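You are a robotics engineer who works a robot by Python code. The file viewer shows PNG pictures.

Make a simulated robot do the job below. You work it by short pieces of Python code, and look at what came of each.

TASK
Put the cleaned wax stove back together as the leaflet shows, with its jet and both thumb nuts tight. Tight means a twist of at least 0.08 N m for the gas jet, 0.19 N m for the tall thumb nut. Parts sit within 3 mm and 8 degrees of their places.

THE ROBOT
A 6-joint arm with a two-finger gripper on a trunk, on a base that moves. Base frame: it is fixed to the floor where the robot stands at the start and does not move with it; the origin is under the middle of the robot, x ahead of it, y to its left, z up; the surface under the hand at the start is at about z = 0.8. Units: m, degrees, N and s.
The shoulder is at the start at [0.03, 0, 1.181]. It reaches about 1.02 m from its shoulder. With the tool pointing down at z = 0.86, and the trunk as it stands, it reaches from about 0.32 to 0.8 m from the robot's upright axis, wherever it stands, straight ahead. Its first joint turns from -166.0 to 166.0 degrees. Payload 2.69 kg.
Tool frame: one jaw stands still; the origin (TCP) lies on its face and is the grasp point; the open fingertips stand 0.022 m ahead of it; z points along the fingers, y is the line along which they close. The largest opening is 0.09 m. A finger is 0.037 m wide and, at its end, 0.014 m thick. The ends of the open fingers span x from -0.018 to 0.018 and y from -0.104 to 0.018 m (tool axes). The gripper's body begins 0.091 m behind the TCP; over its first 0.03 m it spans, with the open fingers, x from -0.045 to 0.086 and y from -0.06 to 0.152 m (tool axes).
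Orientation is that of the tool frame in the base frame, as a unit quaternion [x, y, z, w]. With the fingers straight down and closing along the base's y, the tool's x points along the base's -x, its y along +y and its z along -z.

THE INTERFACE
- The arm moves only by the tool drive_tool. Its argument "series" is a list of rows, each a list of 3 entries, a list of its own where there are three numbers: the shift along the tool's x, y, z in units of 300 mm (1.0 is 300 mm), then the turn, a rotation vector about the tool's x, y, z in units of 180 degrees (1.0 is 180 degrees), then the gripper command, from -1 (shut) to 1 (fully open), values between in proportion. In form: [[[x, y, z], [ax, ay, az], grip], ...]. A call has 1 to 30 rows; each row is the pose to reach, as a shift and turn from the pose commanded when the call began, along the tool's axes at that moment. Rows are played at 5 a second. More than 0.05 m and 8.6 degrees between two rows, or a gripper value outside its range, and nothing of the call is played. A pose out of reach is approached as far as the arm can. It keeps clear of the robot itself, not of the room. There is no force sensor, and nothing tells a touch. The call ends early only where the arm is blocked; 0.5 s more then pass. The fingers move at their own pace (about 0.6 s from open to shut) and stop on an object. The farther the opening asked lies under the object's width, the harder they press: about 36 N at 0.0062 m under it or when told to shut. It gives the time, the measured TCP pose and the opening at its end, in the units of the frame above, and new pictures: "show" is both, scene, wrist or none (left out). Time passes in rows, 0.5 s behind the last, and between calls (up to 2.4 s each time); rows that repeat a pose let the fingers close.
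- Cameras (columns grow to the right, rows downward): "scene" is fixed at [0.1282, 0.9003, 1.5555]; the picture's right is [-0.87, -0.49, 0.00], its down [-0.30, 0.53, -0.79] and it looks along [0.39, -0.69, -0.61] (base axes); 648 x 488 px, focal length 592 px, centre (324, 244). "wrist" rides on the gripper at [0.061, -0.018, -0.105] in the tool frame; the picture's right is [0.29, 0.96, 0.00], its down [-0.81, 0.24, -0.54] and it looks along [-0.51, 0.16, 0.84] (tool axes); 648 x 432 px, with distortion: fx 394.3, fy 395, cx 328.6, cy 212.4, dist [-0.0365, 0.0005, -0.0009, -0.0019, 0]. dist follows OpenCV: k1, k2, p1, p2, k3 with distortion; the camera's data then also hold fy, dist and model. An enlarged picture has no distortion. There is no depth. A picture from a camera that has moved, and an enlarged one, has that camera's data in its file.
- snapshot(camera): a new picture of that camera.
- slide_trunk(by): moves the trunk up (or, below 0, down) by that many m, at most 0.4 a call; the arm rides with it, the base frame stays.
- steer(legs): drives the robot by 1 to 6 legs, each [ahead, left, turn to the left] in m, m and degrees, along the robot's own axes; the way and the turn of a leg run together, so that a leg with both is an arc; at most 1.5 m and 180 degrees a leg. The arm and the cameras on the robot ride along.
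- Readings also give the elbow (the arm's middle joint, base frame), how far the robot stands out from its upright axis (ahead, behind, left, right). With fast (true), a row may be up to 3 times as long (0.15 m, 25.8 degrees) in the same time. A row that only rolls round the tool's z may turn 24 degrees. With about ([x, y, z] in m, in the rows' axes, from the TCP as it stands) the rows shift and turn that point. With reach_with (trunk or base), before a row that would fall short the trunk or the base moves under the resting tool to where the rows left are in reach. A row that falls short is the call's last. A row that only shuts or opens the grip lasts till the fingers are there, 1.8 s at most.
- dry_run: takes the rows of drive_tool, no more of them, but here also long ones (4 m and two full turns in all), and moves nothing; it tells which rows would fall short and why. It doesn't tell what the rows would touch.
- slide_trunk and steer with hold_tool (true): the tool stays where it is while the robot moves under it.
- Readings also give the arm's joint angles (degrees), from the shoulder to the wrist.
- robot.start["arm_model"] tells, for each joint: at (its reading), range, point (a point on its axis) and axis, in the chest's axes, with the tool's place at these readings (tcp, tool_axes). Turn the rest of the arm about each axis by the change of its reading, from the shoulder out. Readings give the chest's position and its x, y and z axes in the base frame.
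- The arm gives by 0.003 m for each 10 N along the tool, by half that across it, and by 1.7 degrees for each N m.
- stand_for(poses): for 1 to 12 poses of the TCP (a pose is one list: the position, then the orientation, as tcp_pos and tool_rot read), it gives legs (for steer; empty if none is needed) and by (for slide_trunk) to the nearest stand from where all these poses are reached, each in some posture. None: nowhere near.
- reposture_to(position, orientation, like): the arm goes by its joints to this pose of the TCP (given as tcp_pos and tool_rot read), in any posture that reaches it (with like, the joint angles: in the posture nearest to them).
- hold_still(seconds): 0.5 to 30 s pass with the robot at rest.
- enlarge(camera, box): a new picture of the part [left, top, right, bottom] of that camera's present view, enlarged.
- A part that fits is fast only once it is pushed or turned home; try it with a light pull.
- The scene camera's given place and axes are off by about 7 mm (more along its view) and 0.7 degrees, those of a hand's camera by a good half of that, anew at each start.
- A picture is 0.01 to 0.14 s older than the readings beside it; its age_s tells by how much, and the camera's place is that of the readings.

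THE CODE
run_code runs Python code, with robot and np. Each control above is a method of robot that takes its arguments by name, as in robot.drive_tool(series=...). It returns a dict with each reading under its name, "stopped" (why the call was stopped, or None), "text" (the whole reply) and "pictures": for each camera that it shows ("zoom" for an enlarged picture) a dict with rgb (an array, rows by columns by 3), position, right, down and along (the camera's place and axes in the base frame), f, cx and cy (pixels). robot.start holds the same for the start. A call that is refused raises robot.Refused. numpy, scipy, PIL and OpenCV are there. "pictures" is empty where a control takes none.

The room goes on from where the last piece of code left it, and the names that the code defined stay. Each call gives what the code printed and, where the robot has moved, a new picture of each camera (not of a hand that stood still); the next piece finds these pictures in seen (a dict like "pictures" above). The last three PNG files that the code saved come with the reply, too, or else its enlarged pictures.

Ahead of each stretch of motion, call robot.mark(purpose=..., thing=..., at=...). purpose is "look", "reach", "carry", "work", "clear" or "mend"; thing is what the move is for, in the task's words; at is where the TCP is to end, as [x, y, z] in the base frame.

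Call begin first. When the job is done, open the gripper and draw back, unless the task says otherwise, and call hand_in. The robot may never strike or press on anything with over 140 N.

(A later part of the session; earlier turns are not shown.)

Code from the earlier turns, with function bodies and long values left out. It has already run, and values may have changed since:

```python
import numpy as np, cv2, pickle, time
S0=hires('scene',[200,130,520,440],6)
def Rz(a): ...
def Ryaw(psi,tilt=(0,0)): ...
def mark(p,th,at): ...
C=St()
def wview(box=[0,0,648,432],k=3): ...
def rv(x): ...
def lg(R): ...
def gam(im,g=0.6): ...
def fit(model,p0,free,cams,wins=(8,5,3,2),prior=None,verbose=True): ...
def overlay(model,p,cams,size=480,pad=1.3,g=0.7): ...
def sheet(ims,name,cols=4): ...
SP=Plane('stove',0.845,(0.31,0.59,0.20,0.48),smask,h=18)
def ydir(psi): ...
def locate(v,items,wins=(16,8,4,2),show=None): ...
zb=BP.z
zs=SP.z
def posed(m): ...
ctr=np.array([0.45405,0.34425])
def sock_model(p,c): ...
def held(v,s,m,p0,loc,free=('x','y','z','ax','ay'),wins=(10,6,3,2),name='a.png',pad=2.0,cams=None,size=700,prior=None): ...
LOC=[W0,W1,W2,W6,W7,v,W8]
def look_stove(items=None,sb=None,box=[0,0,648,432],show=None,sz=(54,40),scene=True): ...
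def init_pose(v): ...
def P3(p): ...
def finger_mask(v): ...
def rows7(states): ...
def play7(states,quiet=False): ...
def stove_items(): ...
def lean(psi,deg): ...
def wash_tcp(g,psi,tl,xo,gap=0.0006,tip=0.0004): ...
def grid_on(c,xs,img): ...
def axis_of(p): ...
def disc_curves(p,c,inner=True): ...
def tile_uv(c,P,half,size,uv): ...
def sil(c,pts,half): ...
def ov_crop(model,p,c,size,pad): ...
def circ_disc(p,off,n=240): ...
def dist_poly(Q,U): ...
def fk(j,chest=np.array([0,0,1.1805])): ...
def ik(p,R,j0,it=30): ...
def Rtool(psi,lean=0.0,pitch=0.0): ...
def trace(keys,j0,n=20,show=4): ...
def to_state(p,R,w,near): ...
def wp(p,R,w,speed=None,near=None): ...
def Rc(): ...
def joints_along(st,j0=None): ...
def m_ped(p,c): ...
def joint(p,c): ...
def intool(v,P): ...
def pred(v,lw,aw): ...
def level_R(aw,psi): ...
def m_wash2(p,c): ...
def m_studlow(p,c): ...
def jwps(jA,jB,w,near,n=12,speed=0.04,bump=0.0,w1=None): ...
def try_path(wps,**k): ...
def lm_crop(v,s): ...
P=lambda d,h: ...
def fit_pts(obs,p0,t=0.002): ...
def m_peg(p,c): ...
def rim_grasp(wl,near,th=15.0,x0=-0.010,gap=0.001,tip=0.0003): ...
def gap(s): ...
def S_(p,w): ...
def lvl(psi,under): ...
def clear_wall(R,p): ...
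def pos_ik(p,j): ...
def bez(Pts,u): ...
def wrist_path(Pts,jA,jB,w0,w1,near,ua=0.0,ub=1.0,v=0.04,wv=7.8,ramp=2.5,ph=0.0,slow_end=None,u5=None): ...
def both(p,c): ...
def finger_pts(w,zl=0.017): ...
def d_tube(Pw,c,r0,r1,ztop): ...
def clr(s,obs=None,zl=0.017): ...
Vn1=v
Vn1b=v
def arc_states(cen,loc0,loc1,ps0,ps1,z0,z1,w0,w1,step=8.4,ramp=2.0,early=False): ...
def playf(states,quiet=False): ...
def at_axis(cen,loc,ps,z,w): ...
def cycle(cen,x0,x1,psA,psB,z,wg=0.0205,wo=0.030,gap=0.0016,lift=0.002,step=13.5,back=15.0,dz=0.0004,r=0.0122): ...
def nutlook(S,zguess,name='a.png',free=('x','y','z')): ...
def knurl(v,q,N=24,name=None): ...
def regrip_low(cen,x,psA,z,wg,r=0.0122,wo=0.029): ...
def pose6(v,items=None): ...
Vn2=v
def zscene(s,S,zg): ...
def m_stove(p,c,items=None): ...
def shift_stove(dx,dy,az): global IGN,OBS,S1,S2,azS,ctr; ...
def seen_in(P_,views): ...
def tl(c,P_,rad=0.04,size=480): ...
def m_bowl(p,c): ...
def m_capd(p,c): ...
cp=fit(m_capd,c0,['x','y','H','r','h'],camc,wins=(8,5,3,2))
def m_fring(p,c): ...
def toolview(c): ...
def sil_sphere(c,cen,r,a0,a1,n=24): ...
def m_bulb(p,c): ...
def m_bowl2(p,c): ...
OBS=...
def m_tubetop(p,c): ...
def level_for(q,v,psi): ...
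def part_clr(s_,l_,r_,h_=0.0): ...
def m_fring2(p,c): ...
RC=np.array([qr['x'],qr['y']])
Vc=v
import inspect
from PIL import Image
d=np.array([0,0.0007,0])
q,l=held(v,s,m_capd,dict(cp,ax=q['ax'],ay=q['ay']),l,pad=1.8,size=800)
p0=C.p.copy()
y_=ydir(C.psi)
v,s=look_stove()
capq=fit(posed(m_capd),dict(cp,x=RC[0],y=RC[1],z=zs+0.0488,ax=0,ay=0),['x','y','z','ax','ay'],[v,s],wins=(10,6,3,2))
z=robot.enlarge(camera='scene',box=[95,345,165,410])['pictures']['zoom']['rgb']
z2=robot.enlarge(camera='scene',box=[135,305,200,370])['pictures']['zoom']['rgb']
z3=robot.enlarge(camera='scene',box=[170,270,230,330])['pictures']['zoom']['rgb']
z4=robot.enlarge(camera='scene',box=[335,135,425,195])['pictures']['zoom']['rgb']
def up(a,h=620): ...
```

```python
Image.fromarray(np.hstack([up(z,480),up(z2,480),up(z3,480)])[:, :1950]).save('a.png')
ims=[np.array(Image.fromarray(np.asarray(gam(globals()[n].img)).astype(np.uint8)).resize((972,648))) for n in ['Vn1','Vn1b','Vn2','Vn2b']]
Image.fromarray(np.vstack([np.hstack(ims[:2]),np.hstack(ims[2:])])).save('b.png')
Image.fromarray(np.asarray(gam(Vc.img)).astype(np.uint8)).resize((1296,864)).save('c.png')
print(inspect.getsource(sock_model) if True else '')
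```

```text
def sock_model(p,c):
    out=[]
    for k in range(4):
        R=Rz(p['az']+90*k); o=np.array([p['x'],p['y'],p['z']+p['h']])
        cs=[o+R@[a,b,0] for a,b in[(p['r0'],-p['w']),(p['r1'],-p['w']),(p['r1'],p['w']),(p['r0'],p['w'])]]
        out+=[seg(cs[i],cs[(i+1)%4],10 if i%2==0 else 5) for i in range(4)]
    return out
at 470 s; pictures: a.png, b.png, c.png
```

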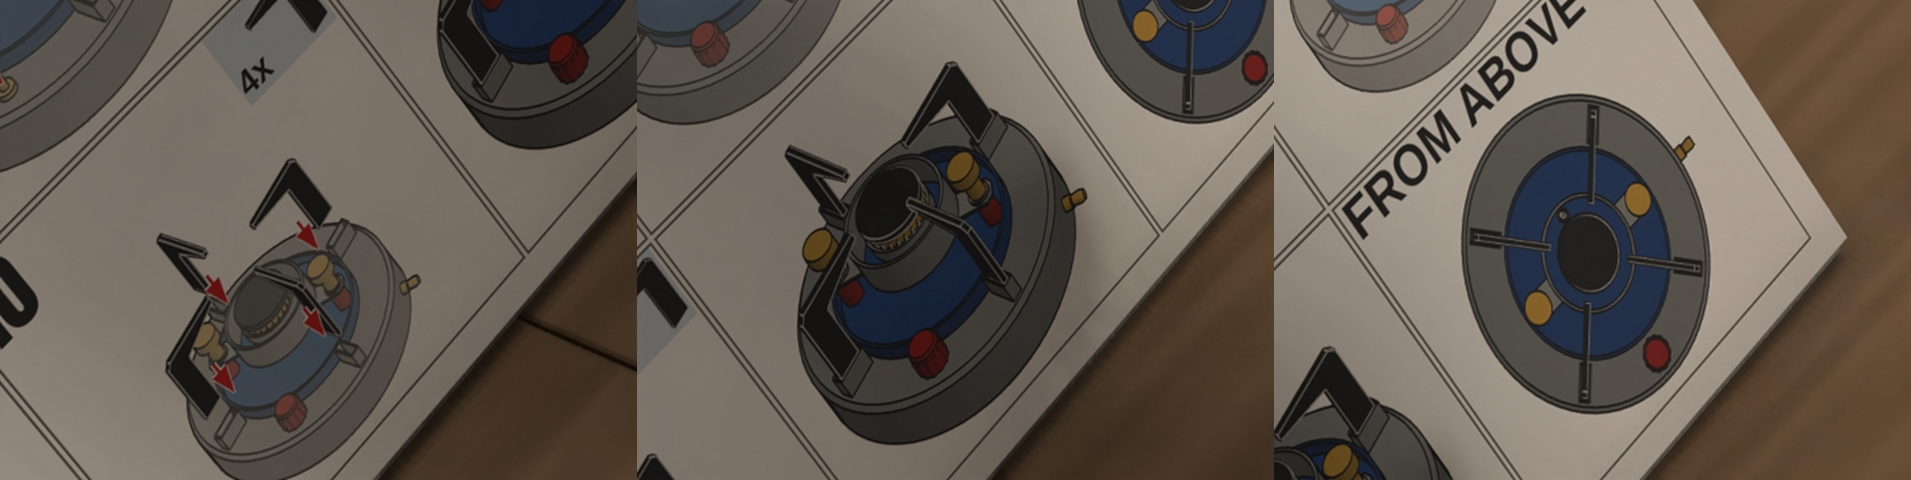

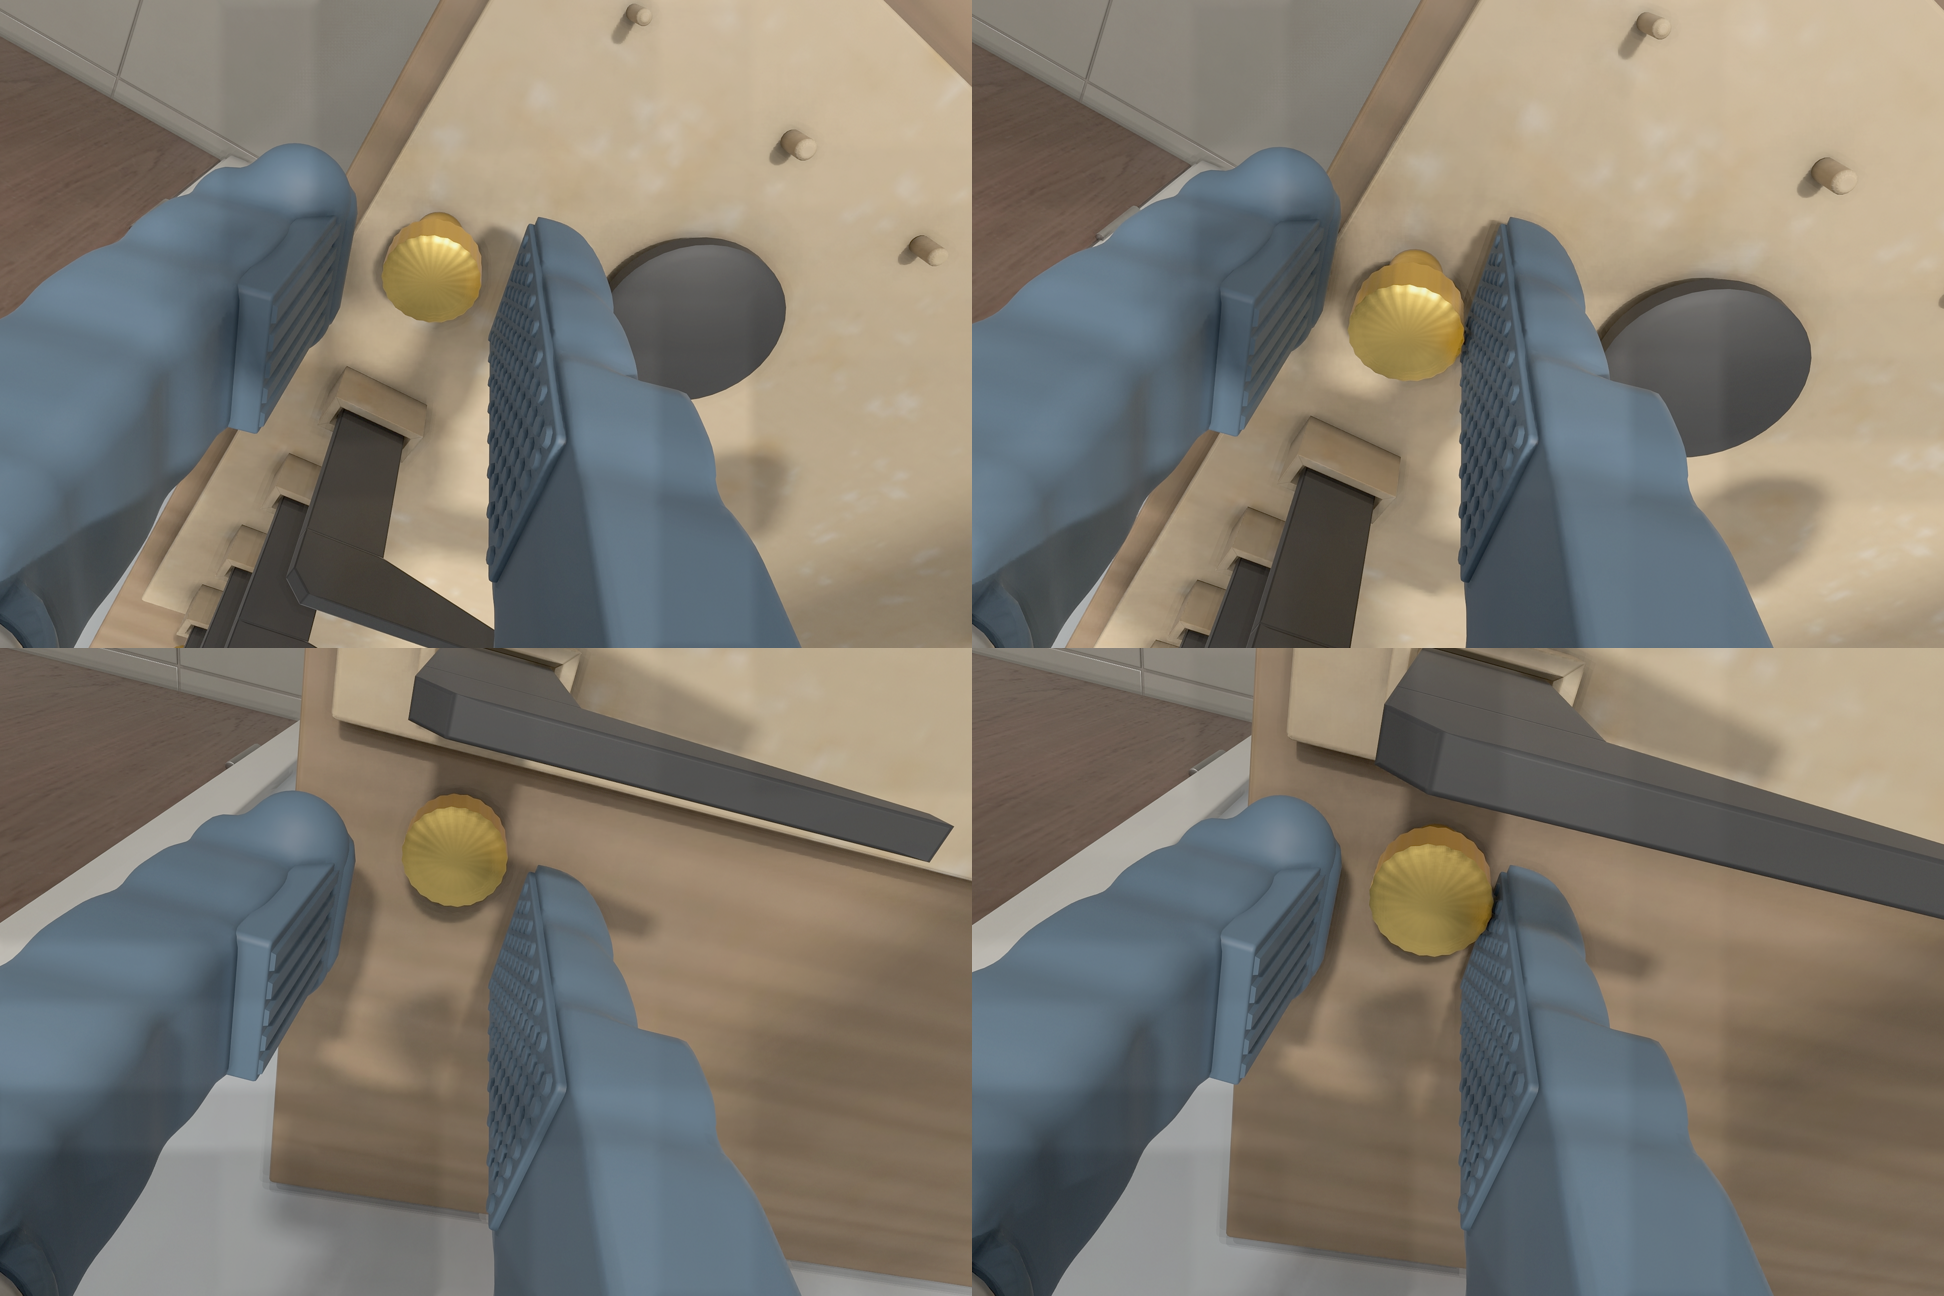

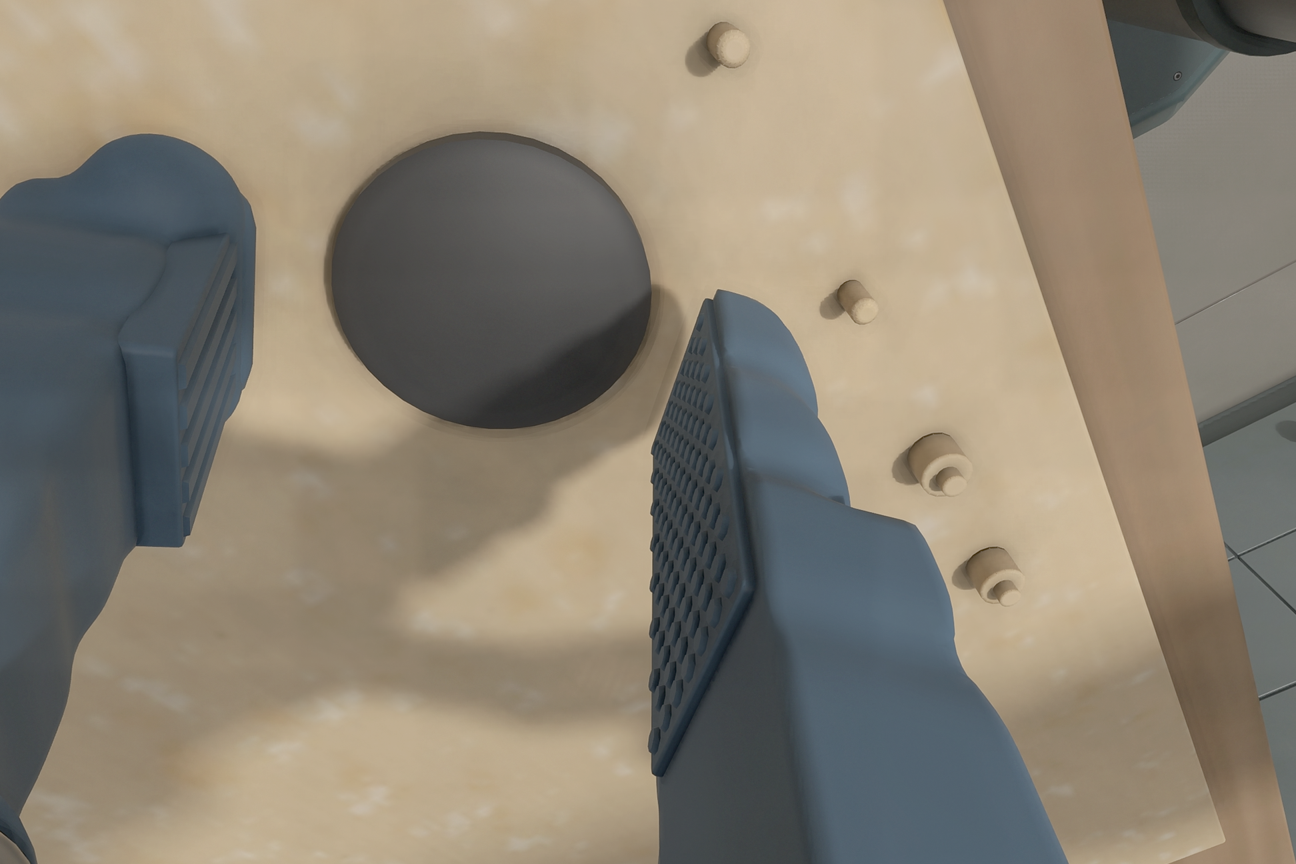

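```python
print([a for a in dir(Vn1) if not a.startswith('__')])
def sup_prof(p):
    b,H,L,a1,a2,c=[p[k] for k in('b','H','L','a1','a2','c')]
    return np.array([(-b/2,0),(b/2,0),(b/2,H-a1),(L,H-a2),(L,H),(-b/2+c,H),(-b/2,H-c)])
def sup_R(p): return rv(np.radians([p.get('ax',0),p.get('ay',0),0]))@Rz(p['az'])
def sup_edges(p):
    pr=sup_prof(p); t=p['t']/2; n=len(pr); E=[]
    for i in range(n):
        a,b=pr[i],pr[(i+1)%n]; d=b-a; nn=np.array([d[1],0,-d[0]])/np.linalg.norm(d)
        z_=pr[i-1]; d0=a-z_; n0=np.array([d0[1],0,-d0[0]])/np.linalg.norm(d0)
        for sg in(-1,1): E.append((np.array([a[0],sg*t,a[1]]),np.array([b[0],sg*t,b[1]]),nn,np.array([0,sg,0.])))
        E.append((np.array([a[0],-t,a[1]]),np.array([a[0],t,a[1]]),nn,n0))
    return E
from matplotlib.path import Path as MPath
def sup_solid(p):
    pr=sup_prof(p); R=sup_R(p); o=np.array([p['x'],p['y'],p['z']]); P=MPath(pr)
    def inside(X):
        l=(X-o)@R; m=np.abs(l[:,1])<p['t']/2-1e-5; r=np.zeros(len(X),bool)
        if m.any(): r[m]=P.contains_points(l[m][:,[0,2]])
        return r
    return inside
def box_solid(o,az,hx,hy,h):
    R=Rz(az)
    def inside(X):
        l=(X-o)@R; return (np.abs(l[:,0])<hx)&(np.abs(l[:,1])<hy)&(l[:,2]>-0.01)&(l[:,2]<h)
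    return inside
def vis_ranges(p,c,solids=(),sil_only=False,n=40):
    R=sup_R(p); o=np.array([p['x'],p['y'],p['z']]); out=[]; S=[sup_solid(p)]+list(solids); ts=np.arange(0.0006,0.16,0.0007)
    for i,(a,b,n1,n2) in enumerate(sup_edges(p)):
        u=np.linspace(0,1,n); X=o+(a+np.outer(u,b-a))@R.T; D=c.pos-X; D/=np.linalg.norm(D,axis=1)[:,None]
        f1=D@(R@n1)>0; f2=D@(R@n2)>0; ok=(f1^f2) if sil_only else (f1|f2)
        Y=(X[:,None]+ts[None,:,None]*D[:,None]).reshape(-1,3)
        for s_ in S: ok&=~s_(Y).reshape(n,-1).any(1)
        idx=np.flatnonzero(np.diff(np.r_[0,ok,0].astype(int))).reshape(-1,2); ln=np.linalg.norm(b-a)
        for i0,i1 in idx:
            u0,u1=u[i0]+0.0008/ln,u[i1-1]-0.0008/ln
            if (u1-u0)*ln>0.0015: out.append((i,u0,u1,max(4,int((u1-u0)*ln/0.0015))))
    return out
def sup_curves(p,VR):
    R=sup_R(p); o=np.array([p['x'],p['y'],p['z']]); E=sup_edges(p)
    return [o+(E[i][0]+np.outer(np.linspace(u0,u1,n),E[i][1]-E[i][0]))@R.T for i,u0,u1,n in VR]
SH=dict(b=0.022,H=0.0754,L=0.0555,a1=0.018,a2=0.005,c=0.004,t=0.0048)
da=np.array([np.cos(np.radians(92.95)),np.sin(np.radians(92.95)),0]); db=np.array([da[1],-da[0],0])
SP=[dict(SH,az=92.95,ax=0.,ay=0.,**dict(zip('xyz',np.array([0.5246,-0.1784,zb])-da*SH['L']+db*0.048*k))) for k in range(4)]
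def holders(): return [box_solid(np.array([q['x'],q['y'],zb]),q['az'],0.0145,0.0065,0.0155) for q in SP]
def allsolids(k): return [sup_solid(SP[j]) for j in range(4) if j!=k]+holders()
ims=[]
for V,ks in[(Vn1,[0,1,2,3]),(Vn2,[3]),(S0,[0,1,2,3])]:
    cu=[P for k in ks for P in sup_curves(SP[k],vis_ranges(SP[k],V,allsolids(k)))]
    ims+=overlay(lambda p,c:cu,{},[V],size=640,pad=1.15)
sheet(ims,'a.png')
```

```text
['R', 'R0', 'T', '_g', '_src', 'cmd', 'cx', 'cy', 'f', 'img', 'kind', 'm', 'mt', 'occ', 'onz', 'pos', 'pos0', 'proj', 'pts', 'ray']
Traceback (most recent call last):
  File "code241", line 14, in <module>
    from matplotlib.path import Path as MPath
ModuleNotFoundError: No module named 'matplotlib'
at 470 s; pictures: none, as the robot has not moved
```

```python
def inpoly(pr,Q):
    r=np.zeros(len(Q),bool); x,y=Q[:,0],Q[:,1]
    for i in range(len(pr)):
        a,b=pr[i],pr[i-1]
        if a[1]==b[1]: continue
        r^=((a[1]>y)!=(b[1]>y))&(x<(b[0]-a[0])*(y-a[1])/(b[1]-a[1])+a[0])
    return r
def sup_solid(p):
    pr=sup_prof(p); R=sup_R(p); o=np.array([p['x'],p['y'],p['z']])
    def inside(X):
        l=(X-o)@R; m=np.abs(l[:,1])<p['t']/2-1e-5; r=np.zeros(len(X),bool)
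        if m.any(): r[m]=inpoly(pr,l[m][:,[0,2]])
        return r
    return inside
def box_solid(o,az,hx,hy,h):
    R=Rz(az)
    def inside(X):
        l=(X-o)@R; return (np.abs(l[:,0])<hx)&(np.abs(l[:,1])<hy)&(l[:,2]>-0.01)&(l[:,2]<h)
    return inside
def vis_ranges(p,c,solids=(),sil_only=False,n=40):
    R=sup_R(p); o=np.array([p['x'],p['y'],p['z']]); out=[]; S=[sup_solid(p)]+list(solids); ts=np.arange(0.0006,0.16,0.0007)
    for i,(a,b,n1,n2) in enumerate(sup_edges(p)):
        u=np.linspace(0,1,n); X=o+(a+np.outer(u,b-a))@R.T; D=c.pos-X; D/=np.linalg.norm(D,axis=1)[:,None]
        f1=D@(R@n1)>0; f2=D@(R@n2)>0; ok=(f1^f2) if sil_only else (f1|f2)
        Y=(X[:,None]+ts[None,:,None]*D[:,None]).reshape(-1,3)
        for s_ in S: ok&=~s_(Y).reshape(n,-1).any(1)
        idx=np.flatnonzero(np.diff(np.r_[0,ok,0].astype(int))).reshape(-1,2); ln=np.linalg.norm(b-a)
        for i0,i1 in idx:
            u0,u1=u[i0]+0.0008/ln,u[i1-1]-0.0008/ln
            if (u1-u0)*ln>0.0015: out.append((i,u0,u1,max(4,int((u1-u0)*ln/0.0015))))
    return out
def sup_curves(p,VR):
    R=sup_R(p); o=np.array([p['x'],p['y'],p['z']]); E=sup_edges(p)
    return [o+(E[i][0]+np.outer(np.linspace(u0,u1,n),E[i][1]-E[i][0]))@R.T for i,u0,u1,n in VR]
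SH=dict(b=0.022,H=0.0754,L=0.0555,a1=0.018,a2=0.005,c=0.004,t=0.0048)
da=np.array([np.cos(np.radians(92.95)),np.sin(np.radians(92.95)),0]); db=np.array([da[1],-da[0],0])
SP=[dict(SH,az=92.95,ax=0.,ay=0.,**dict(zip('xyz',np.array([0.5246,-0.1784,zb])-da*SH['L']+db*0.048*k))) for k in range(4)]
def holders(): return [box_solid(np.array([q['x'],q['y'],zb]),q['az'],0.0145,0.0065,0.0155) for q in SP]
def allsolids(k): return [sup_solid(SP[j]) for j in range(4) if j!=k]+holders()
def show_sp(views,name='a.png',size=640):
    ims=[]
    for V,ks in views:
        cu=[P for k in ks for P in sup_curves(SP[k],vis_ranges(SP[k],V,allsolids(k)))]
        ims+=list(overlay(lambda p,c:cu,{},[V],size=size,pad=1.15))
    sheet(ims,name)
show_sp([(Vn1,[0]),(Vn2,[3]),(S0,[0,1,2,3])])
```

```text
at 470 s; pictures: a.png
```

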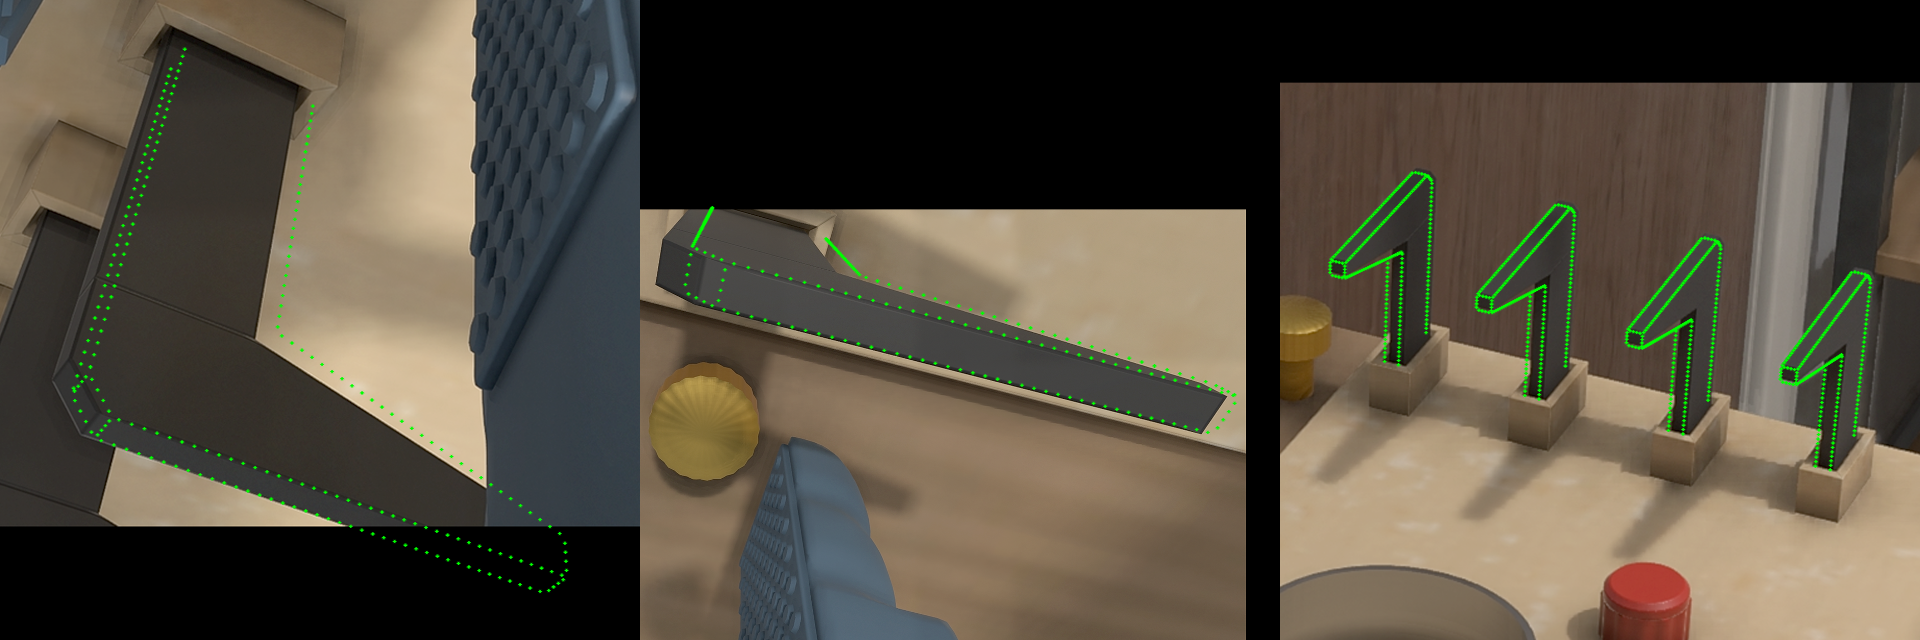

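```python
SH.update(L=0.058,c=0.005)
for k in range(4):
    SP[k].update(SH); SP[k]['x']-=da[0]*0.0033; SP[k]['y']-=da[1]*0.0033
def joint_fit(views,free_shape,free_pose,wins,sil=True,prior_ang=0.7):
    VRs={id(V.img):{k:vis_ranges(SP[k],V,allsolids(k),sil_only=sil) for k in ks} for V,ks in views}
    KS=sorted({k for V,ks in views for k in ks})
    p0_=dict(SH); 
    for k in KS:
        for n in('x','y','z','az','ax','ay'): p0_[n+str(k)]=SP[k][n]
    def one(p,k): return dict({n:p[n] for n in SH},**{n:p[n+str(k)] for n in('x','y','z','az','ax','ay')})
    def model(p,c): return [P for k,VR in VRs[id(c.img)].items() for P in sup_curves(one(p,k),VR)]
    pri={}
    for k in KS:
        for n,mu in(('ax',0),('ay',0),('az',92.95)):
            if n in free_pose: pri[n+str(k)]=(mu,prior_ang)
    p=fit(model,p0_,list(free_shape)+[n+str(k) for k in KS for n in free_pose],[V for V,ks in views],wins=wins,prior=pri)
    for n in SH: SH[n]=p[n]
    for k in range(4): SP[k].update(SH)
    for k in KS: SP[k].update(one(p,k))
views=[(Vn1,[0]),(Vn1b,[0]),(Vn2,[3]),(S0,[0,1,2,3])]
joint_fit(views,['b','H','L','a1','a2','t'],['x','y'],(14,8,5,3))
joint_fit(views,['b','H','L','a1','a2','t','c'],['x','y','az'],(5,3,2))
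show_sp([(Vn1,[0]),(Vn2,[3]),(S0,[0,1,2,3])])
```

```text
b=21.88(0.02) H=75.59(0.03) L=57.44(0.04) a1=0.02(0.00) a2=0.00(0.00) t=4.90(0.01) x0=527.49(0.04) y0=-236.66(0.02) x1=575.69(0.04) y1=-234.66(0.12) x2=623.61(0.04) y2=-232.27(0.11) x3=671.66(0.01) y3=-229.90(0.01) | med px 0.25
b=21.81(0.02) H=75.63(0.03) L=57.39(0.04) a1=0.02(0.00) a2=0.01(0.00) t=4.90(0.01) c=4.86(0.05) x0=527.32(0.04) y0=-236.72(0.02) az0=92.52(0.07) x1=575.65(0.05) y1=-234.58(0.13) az1=92.74(0.08) x2=623.52(0.05) y2=-232.08(0.12) az2=92.69(0.09) x3=671.60(0.01) y3=-229.89(0.01) az3=92.81(0.01) | med px 0.23
at 470 s; pictures: a.png
```

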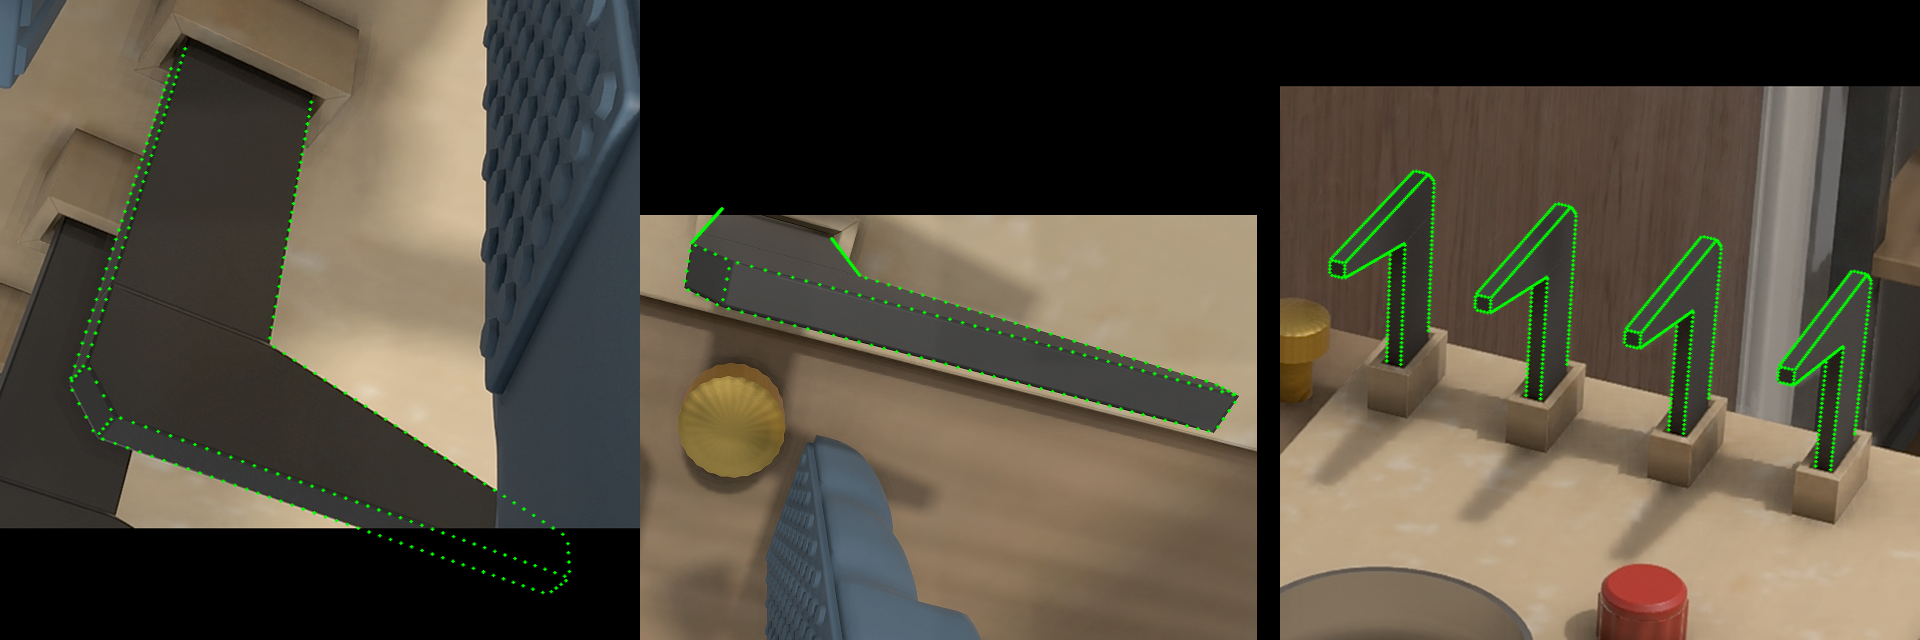

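```python
print({k:round(float(x)*1000,2) for k,x in SH.items()})
sk=stove_items()[0][1]; print(sk)
zs_=[]
for box in ([395,115,470,175],[185,222,260,282],[0,12,75,72]):
    zz=robot.enlarge(camera='wrist',box=box)['pictures']['zoom']['rgb']; zs_.append(np.clip(255*(zz/255.)**0.55,0,255).astype(np.uint8))
zs2=[]
for box in ([320,375,355,408],[355,317,390,345],[240,347,275,375]):
    zz=robot.enlarge(camera='scene',box=box)['pictures']['zoom']['rgb']; zs2.append(np.clip(255*(zz/255.)**0.7,0,255).astype(np.uint8))
Image.fromarray(np.vstack([np.hstack([np.array(Image.fromarray(a).resize((640,480))) for a in L_]) for L_ in (zs_,zs2)])).save('a.png')
```

```text
{'b': 21.81, 'H': 75.63, 'L': 57.39, 'a1': 15.99, 'a2': 5.15, 'c': 4.86, 't': 4.9}
{'x': np.float64(0.45314568924138876), 'y': np.float64(0.34366378034270734), 'z': np.float64(0.8464353340794979), 'h': np.float64(0.015693030627794764), 'az': np.float64(47.894639130296085), 'r0': np.float64(0.08032770809088861), 'r1': np.float64(0.10759724213364563), 'w': np.float64(0.005270864772236431)}
at 470 s; pictures: a.png
```

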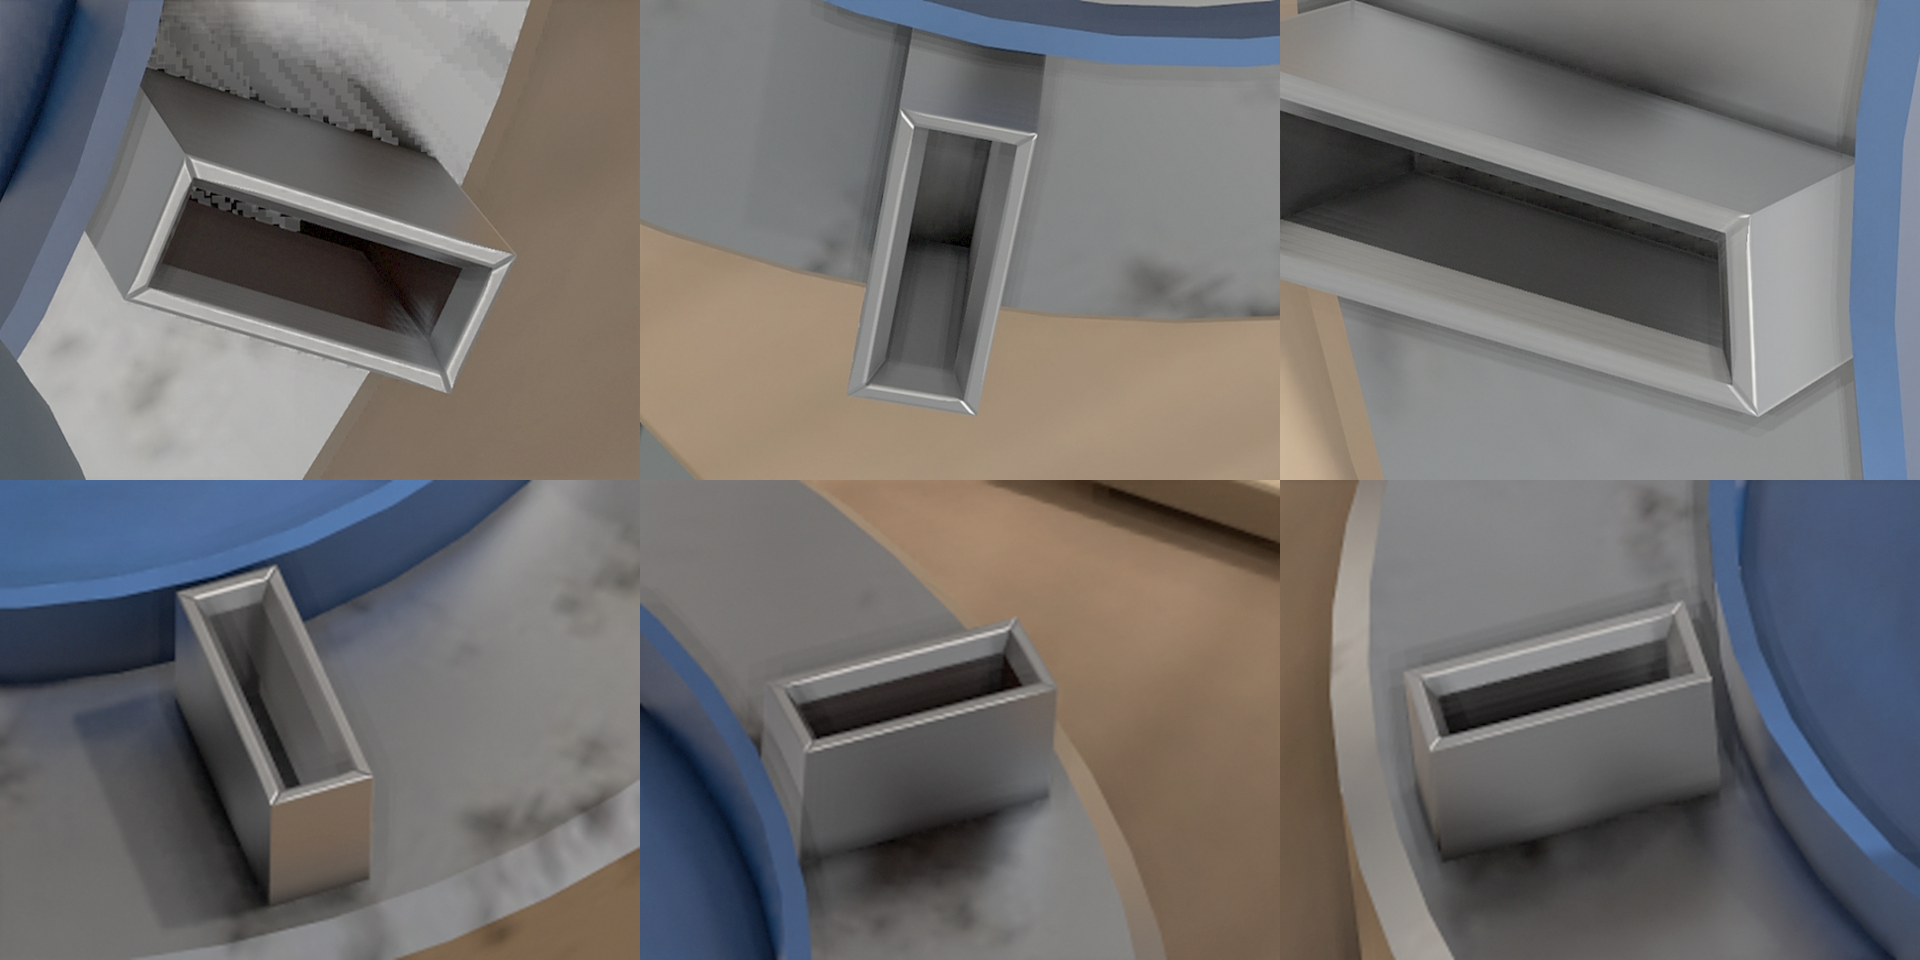

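```python
def d_poly(pr,Q):
    d=np.full(len(Q),1e9)
    for i in range(len(pr)):
        a,b=pr[i],pr[i-1]; u=np.clip((Q-a)@(b-a)/((b-a)@(b-a)),0,1); d=np.minimum(d,np.linalg.norm(Q-a-u[:,None]*(b-a),axis=1))
    return np.where(inpoly(pr,Q),-d,d)
def d_sup(X,p):
    l=(X-np.array([p['x'],p['y'],p['z']]))@sup_R(p); a=d_poly(sup_prof(p),l[:,[0,2]]); b=np.abs(l[:,1])-p['t']/2
    return np.where((a<0)&(b<0),np.maximum(a,b),np.hypot(np.maximum(a,0),np.maximum(b,0))).min()
def sclr(s,sups):
    R=Ryaw(s[3],s[5:7]); return [round(min(d_sup(P_@R.T+s[:3],p) for p in sups)*1000,1) for P_ in finger_pts(s[4],0.017)]
FP=finger_pts(0.018,0.017); print([ (P.min(0).round(4),P.max(0).round(4)) for P in FP])
GZ=0.011; GX=0.002
def grasp_of(p,opt,gap):
    psi=p['az'] if opt=='A' else p['az']-180
    o=np.array([p['x'],p['y'],p['z']])+sup_R(p)@[GX,0,p['H']-GZ]
    return o+ydir(psi)*(p['t']/2+0.0004+gap),psi
def sock(al):
    sk=stove_items()[0][1]; a=sk['az']+90*round((al-sk['az'])/90); r=(sk['r0']+sk['r1'])/2
    return dict(SH,x=sk['x']+r*np.cos(np.radians(a)),y=sk['y']+r*np.sin(np.radians(a)),z=zs,az=(a+180+180)%360-180,ax=0.,ay=0.)
def guess(p,psi):
    az=np.degrees(np.arctan2(p[1],p[0]-0.03)); return np.array([-az,45,0,100,0,40,az-psi])
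for k,al,opt in[(3,318,'A'),(2,228,'A'),(1,138,'A'),(0,48,'B')]:
    for P in(SP[k],sock(al)):
        p,psi=grasp_of(P,opt,0); psi=(psi+180)%360-180
        j,e=ik(p,Ryaw(psi),guess(p,psi)); j2,e2=ik(p+[0,0,0.09],Ryaw(psi),j)
        print(k,al,p.round(4),round(psi,1),j.round(0),j2.round(0),'%.0e'%max(e,e2))
```

```text
[(array([-0.0185,  0.    , -0.02  ]), array([0.0185, 0.024 , 0.022 ])), (array([-0.021, -0.052, -0.02 ]), array([ 0.021, -0.018,  0.017]))]
3 318 [ 0.6687 -0.228   0.8771] 92.8 [  20.   62.    0.   70.    0.   48. -113.] [  20.   54.    0.   71.    0.   55. -113.] 6e-08
3 318 [0.5195 0.2799 0.9111] 137.9 [ -29.   46.    0.   99.    0.   35. -109.] [ -29.   37.    0.   99.    0.   44. -109.] 8e-07
2 228 [ 0.6206 -0.2302  0.8771] 92.7 [  21.   57.    0.   82.    0.   41. -114.] [  21.   48.    0.   83.    0.   49. -114.] 5e-08
2 228 [0.3894 0.2773 0.9111] 47.9 [-37.  37.   0. 120.   0.  22. -11.] [-37.  26.   0. 120.   0.  34. -11.] 3e-07
1 138 [ 0.5727 -0.2327  0.8771] 92.7 [  23.   53.    0.   92.    0.   35. -116.] [  23.   44.    0.   93.    0.   44. -116.] 1e-05
1 138 [0.3868 0.4074 0.9111] -42.1 [-48.  44.   0. 104.   0.  32.  90.] [-48.  35.   0. 103.   0.  42.  90.] 2e-06
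0 48 [ 0.5301 -0.2346  0.8771] -87.5 [ 25.  49.   0. 101.   0.  30.  62.] [ 25.  40.   0. 101.   0.  39.  62.] 5e-06
0 48 [0.5127 0.4138 0.9111] 47.9 [-40.  53.   0.  83.   0.  44.  -8.] [-40.  46.   0.  82.   0.  52.  -8.] 3e-08
at 470 s; pictures: none, as the robot has not moved
```

```python
def plan_to(pB,psiB,w1,mids,ua=0.08,ub=0.75,v=0.04,ramp=3,tail=(),RB=None):
    """flowing path to pB, optionally followed by straight slow rows (tail = list of positions)"""
    RB=Ryaw(psiB) if RB is None else RB
    jA=np.array(C.m['j'],float); jB,e=ik(pB,RB,guess(pB,psiB)); assert e<1e-3
    jA,e=ik(C.p,Rc(),jA)
    st,JJ=wrist_path(np.array([C.p]+list(mids)+[pB]),jA,jB,C.w,w1,C.psi,ua=ua,ub=ub,v=v,ramp=ramp)
    if len(tail): st=np.vstack([st]+[np.r_[t,st[-1][3:]] for t in tail])
    return st,JJ
def report(st,sups,obs=None):
    for s_ in st: print(s_.round(4),sclr(s_,sups) if sups else '',np.round(clr(s_,obs),1))
OBS2=OBS[:5]+[(np.array([capq['x'],capq['y']]),-1,0.028,zs+0.0585)]
pg,psi=grasp_of(SP[3],'A',0.0045); pg=pg-np.array([-0.001,0.0003,0.0015])
p0=C.p.copy()
st,JJ=plan_to(pg,psi,0.016,[p0+[0.01,-0.01,0.05],[0.58,0.10,0.985],pg+[-0.003,0.01,0.10],pg+[0,0,0.10],pg+[0,0,0.07],pg+[0,0,0.04]],ua=0.05,ub=0.6)
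print(len(st)); report(st,SP,OBS2)
print(robot.dry_run(series=rows7(st[:30]))['text'][:200])
```

```text
20
[  0.4383   0.3191   0.9513 138.96     0.06    -4.9561   4.2917] [np.float64(482.4), np.float64(532.1)] [24.6 23.7]
[  0.4486   0.3027   0.9614 136.9646   0.0594  -4.4113   3.9776] [np.float64(466.1), np.float64(514.2)] [35.2 33. ]
[  0.4653   0.2731   0.9692 133.7982   0.0571  -3.9524   4.0757] [np.float64(436.2), np.float64(480.8)] [45.3 44.4]
[  0.4831   0.2389   0.9739 130.1732   0.0546  -3.538    4.3224] [np.float64(401.8), np.float64(442.0)] [53.5 65.8]
[  0.5001   0.2041   0.9767 126.527    0.052   -3.1082   4.5399] [np.float64(367.4), np.float64(402.5)] [78.  86.1]
[  0.5164   0.1689   0.9784 122.909    0.0493  -2.6427   4.6548] [np.float64(332.8), np.float64(363.2)] [110.3 115.1]
[  0.5322   0.1335   0.9793 119.3612   0.0466  -2.1534   4.6275] [np.float64(298.5), np.float64(323.9)] [145.4 149.5]
[  0.5475   0.0978   0.9796 115.9224   0.0438  -1.665    4.4372] [np.float64(264.3), np.float64(284.3)] [181.7 186.3]
[  0.5623   0.062    0.9795 112.6277   0.0409  -1.2068   4.0764] [np.float64(229.4), np.float64(245.6)] [218.7 224.2]
[  0.5767   0.0259   0.9789 109.5077   0.0378  -0.8081   3.5478] [np.float64(195.2), np.float64(207.9)] [255.9 262.4]
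[  0.5907  -0.0103   0.9779 106.5876   0.0346  -0.494    2.8626] [np.float64(162.0), np.float64(171.7)] [293.2 300.8]
[  0.6043  -0.0466   0.9764 103.8887   0.0313  -0.2849   2.0384] [np.float64(128.6), np.float64(136.0)] [330.7 339.1]
[  0.6175  -0.083    0.9742 101.427    0.0277  -0.1938   1.0991] [np.float64(97.0), np.float64(102.8)] [368.1 377.1]
[ 0.6303 -0.1195  0.971  99.2155  0.0239 -0.2258  0.0767] [np.float64(71.0), np.float64(75.8)] [405.7 414.7]
[ 0.6426 -0.156   0.9662 97.259   0.0199 -0.374  -0.9776] [np.float64(58.4), np.float64(61.8)] [442.9 451.6]
[ 0.6542 -0.192   0.9577 95.4905  0.016  -0.6097 -1.9508] [np.float64(49.2), np.float64(53.4)] [479.2 487.4]
[ 0.6634 -0.2222  0.9367 93.2657  0.016  -0.8251 -2.3435] [np.float64(26.7), np.float64(34.8)] [508.4 518. ]
[ 0.6651 -0.2284  0.904  92.8223  0.016  -0.4153 -1.1528] [np.float64(3.5), np.float64(10.6)] [512.6 523.7]
[ 0.6652 -0.2286  0.8833 92.8134  0.016  -0.1088 -0.3019] [np.float64(3.8), np.float64(7.2)] [512.5 523.7]
[ 0.6652 -0.2286  0.8756 92.8134  0.016   0.      0.    ] [np.float64(3.9), np.float64(7.2)] [512.5 523.7]
every row is in reach
at 470 s; pictures: scene, wrist
```

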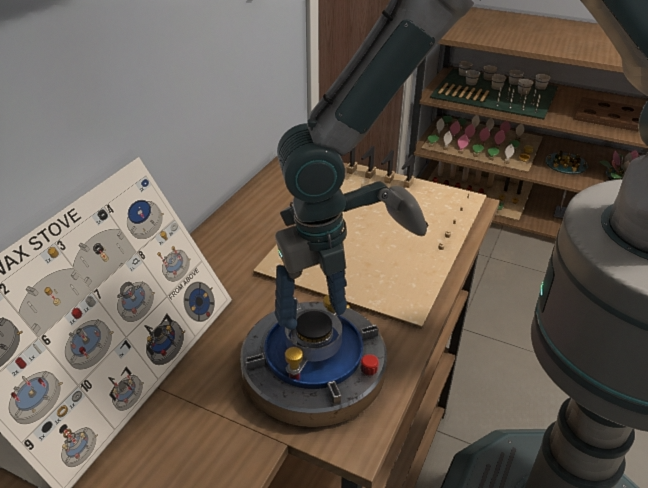

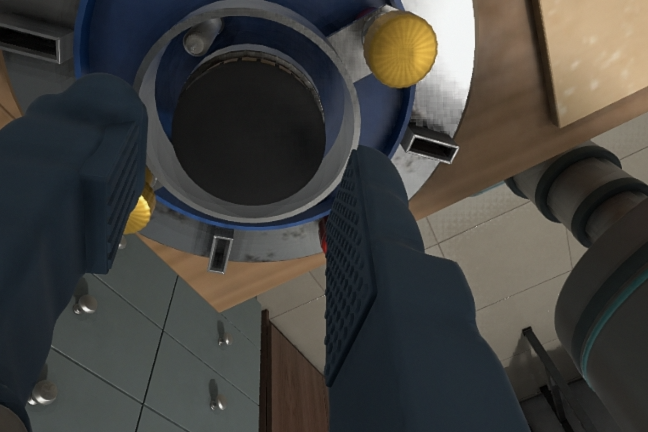

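```python
def sup_item(p,c,solids=(),sil=True):
    VR=vis_ranges(p,c,solids,sil_only=sil)
    return (lambda q,cc,VR=VR: sup_curves(q,VR)),p
def look_sups(ks,left,show='b.png'):
    v=wview([0,0,648,432]); init_pose(v); v.occ=finger_mask(v)
    items=[sup_item(SP[k],v,[sup_solid(SP[j]) for j in left if j!=k]+holders()) for k in ks]
    locate(v,items,wins=(24,12,6,3,2),show=show); LOC.append(v); C.err=v.T[0]-C.p
    return v
ph=pg+[0,0,0.040]
st,JJ=plan_to(ph,psi,0.016,[p0+[0.01,-0.01,0.05],[0.58,0.10,0.985],ph+[-0.003,0.03,0.06],ph+[0,0,0.04]],ua=0.05,ub=0.85)
print(len(st)); report(st[-4:],SP,OBS2)
mark('reach','pot support',grasp_of(SP[3],'A',0.0003)[0])
play7(st)
v=look_sups([3,2],[0,1,2,3])
```

```text
19
[ 0.6547 -0.1876  0.9533 95.0167  0.0192 -0.1561 -0.173 ] [np.float64(44.8), np.float64(49.0)] [474.7 484.4]
[ 0.6627 -0.2171  0.94   93.6593  0.016  -0.211  -0.6063] [np.float64(30.4), np.float64(37.1)] [503.8 512.9]
[ 0.6651 -0.2279  0.9233 92.8603  0.016  -0.1157 -0.3213] [np.float64(13.7), np.float64(23.1)] [513.5 523.3]
[ 0.6652 -0.2286  0.9156 92.8134  0.016  -0.0006 -0.0016] [np.float64(6.8), np.float64(16.9)] [513.6 523.7]
Traceback (most recent call last):
  File "code247", line 13, in <module>
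    play7(st)
    ~~~~~^^^^
TypeError: report() missing 2 required positional arguments: 'st' and 'sups'
at 475 s; pictures: scene, wrist
```

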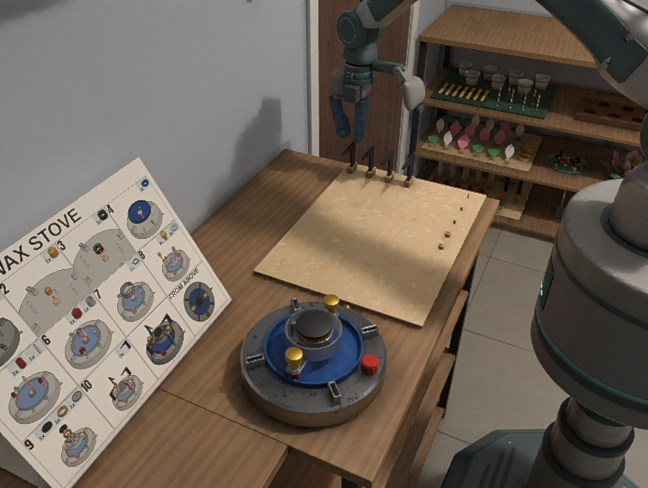

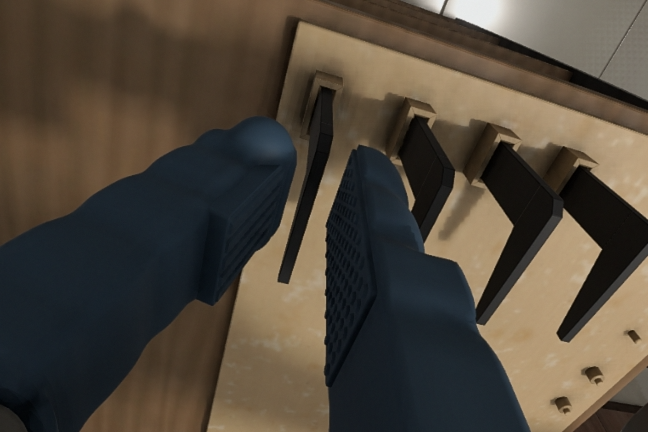

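```python
rep_path=report
def report():
    m=C.m; R=Rc()
    print('t %.1f cmd'%m['t'],C.p.round(4),'yaw %.1f | meas-cmd mm'%C.psi,((m['p']-C.p)*1000).round(2),'deg',np.degrees(lg(np.array(m['R'])@R.T)).round(2),'| w %.1f (cmd %.1f) j7 %.1f'%(m['w']*1000,C.w*1000,m['j'][6]),m['stopped'] or '')
print(C.p,st[-1],C.psi,C.w,C.tilt); report()
v=look_sups([3,2,1,0],[0,1,2,3])
```

```text
[ 0.6652 -0.2286  0.9156] [ 0.6652 -0.2286  0.9156 92.8134  0.016  -0.0006 -0.0016] 92.8134148704917 0.016 [-0.0006 -0.0016]
t 474.9 cmd [ 0.6652 -0.2286  0.9156] yaw 92.8 | meas-cmd mm [0.14 0.26 1.33] deg [ 0.08 -0.08 -0.06] | w 15.9 (cmd 16.0) j7 -112.6 
cam in read tool [ 0.0605 -0.0168 -0.1059]  in cmd tool [ 0.0604 -0.0167 -0.1071]
dx=-0.70(0.01) dy=-1.50(0.01) dz=-0.31(0.02) | med px 0.25
true tcp [ 0.6642 -0.2295  0.917 ] true-cmd mm [-1.01 -0.96  1.47]
at 475 s; pictures: b.png
```

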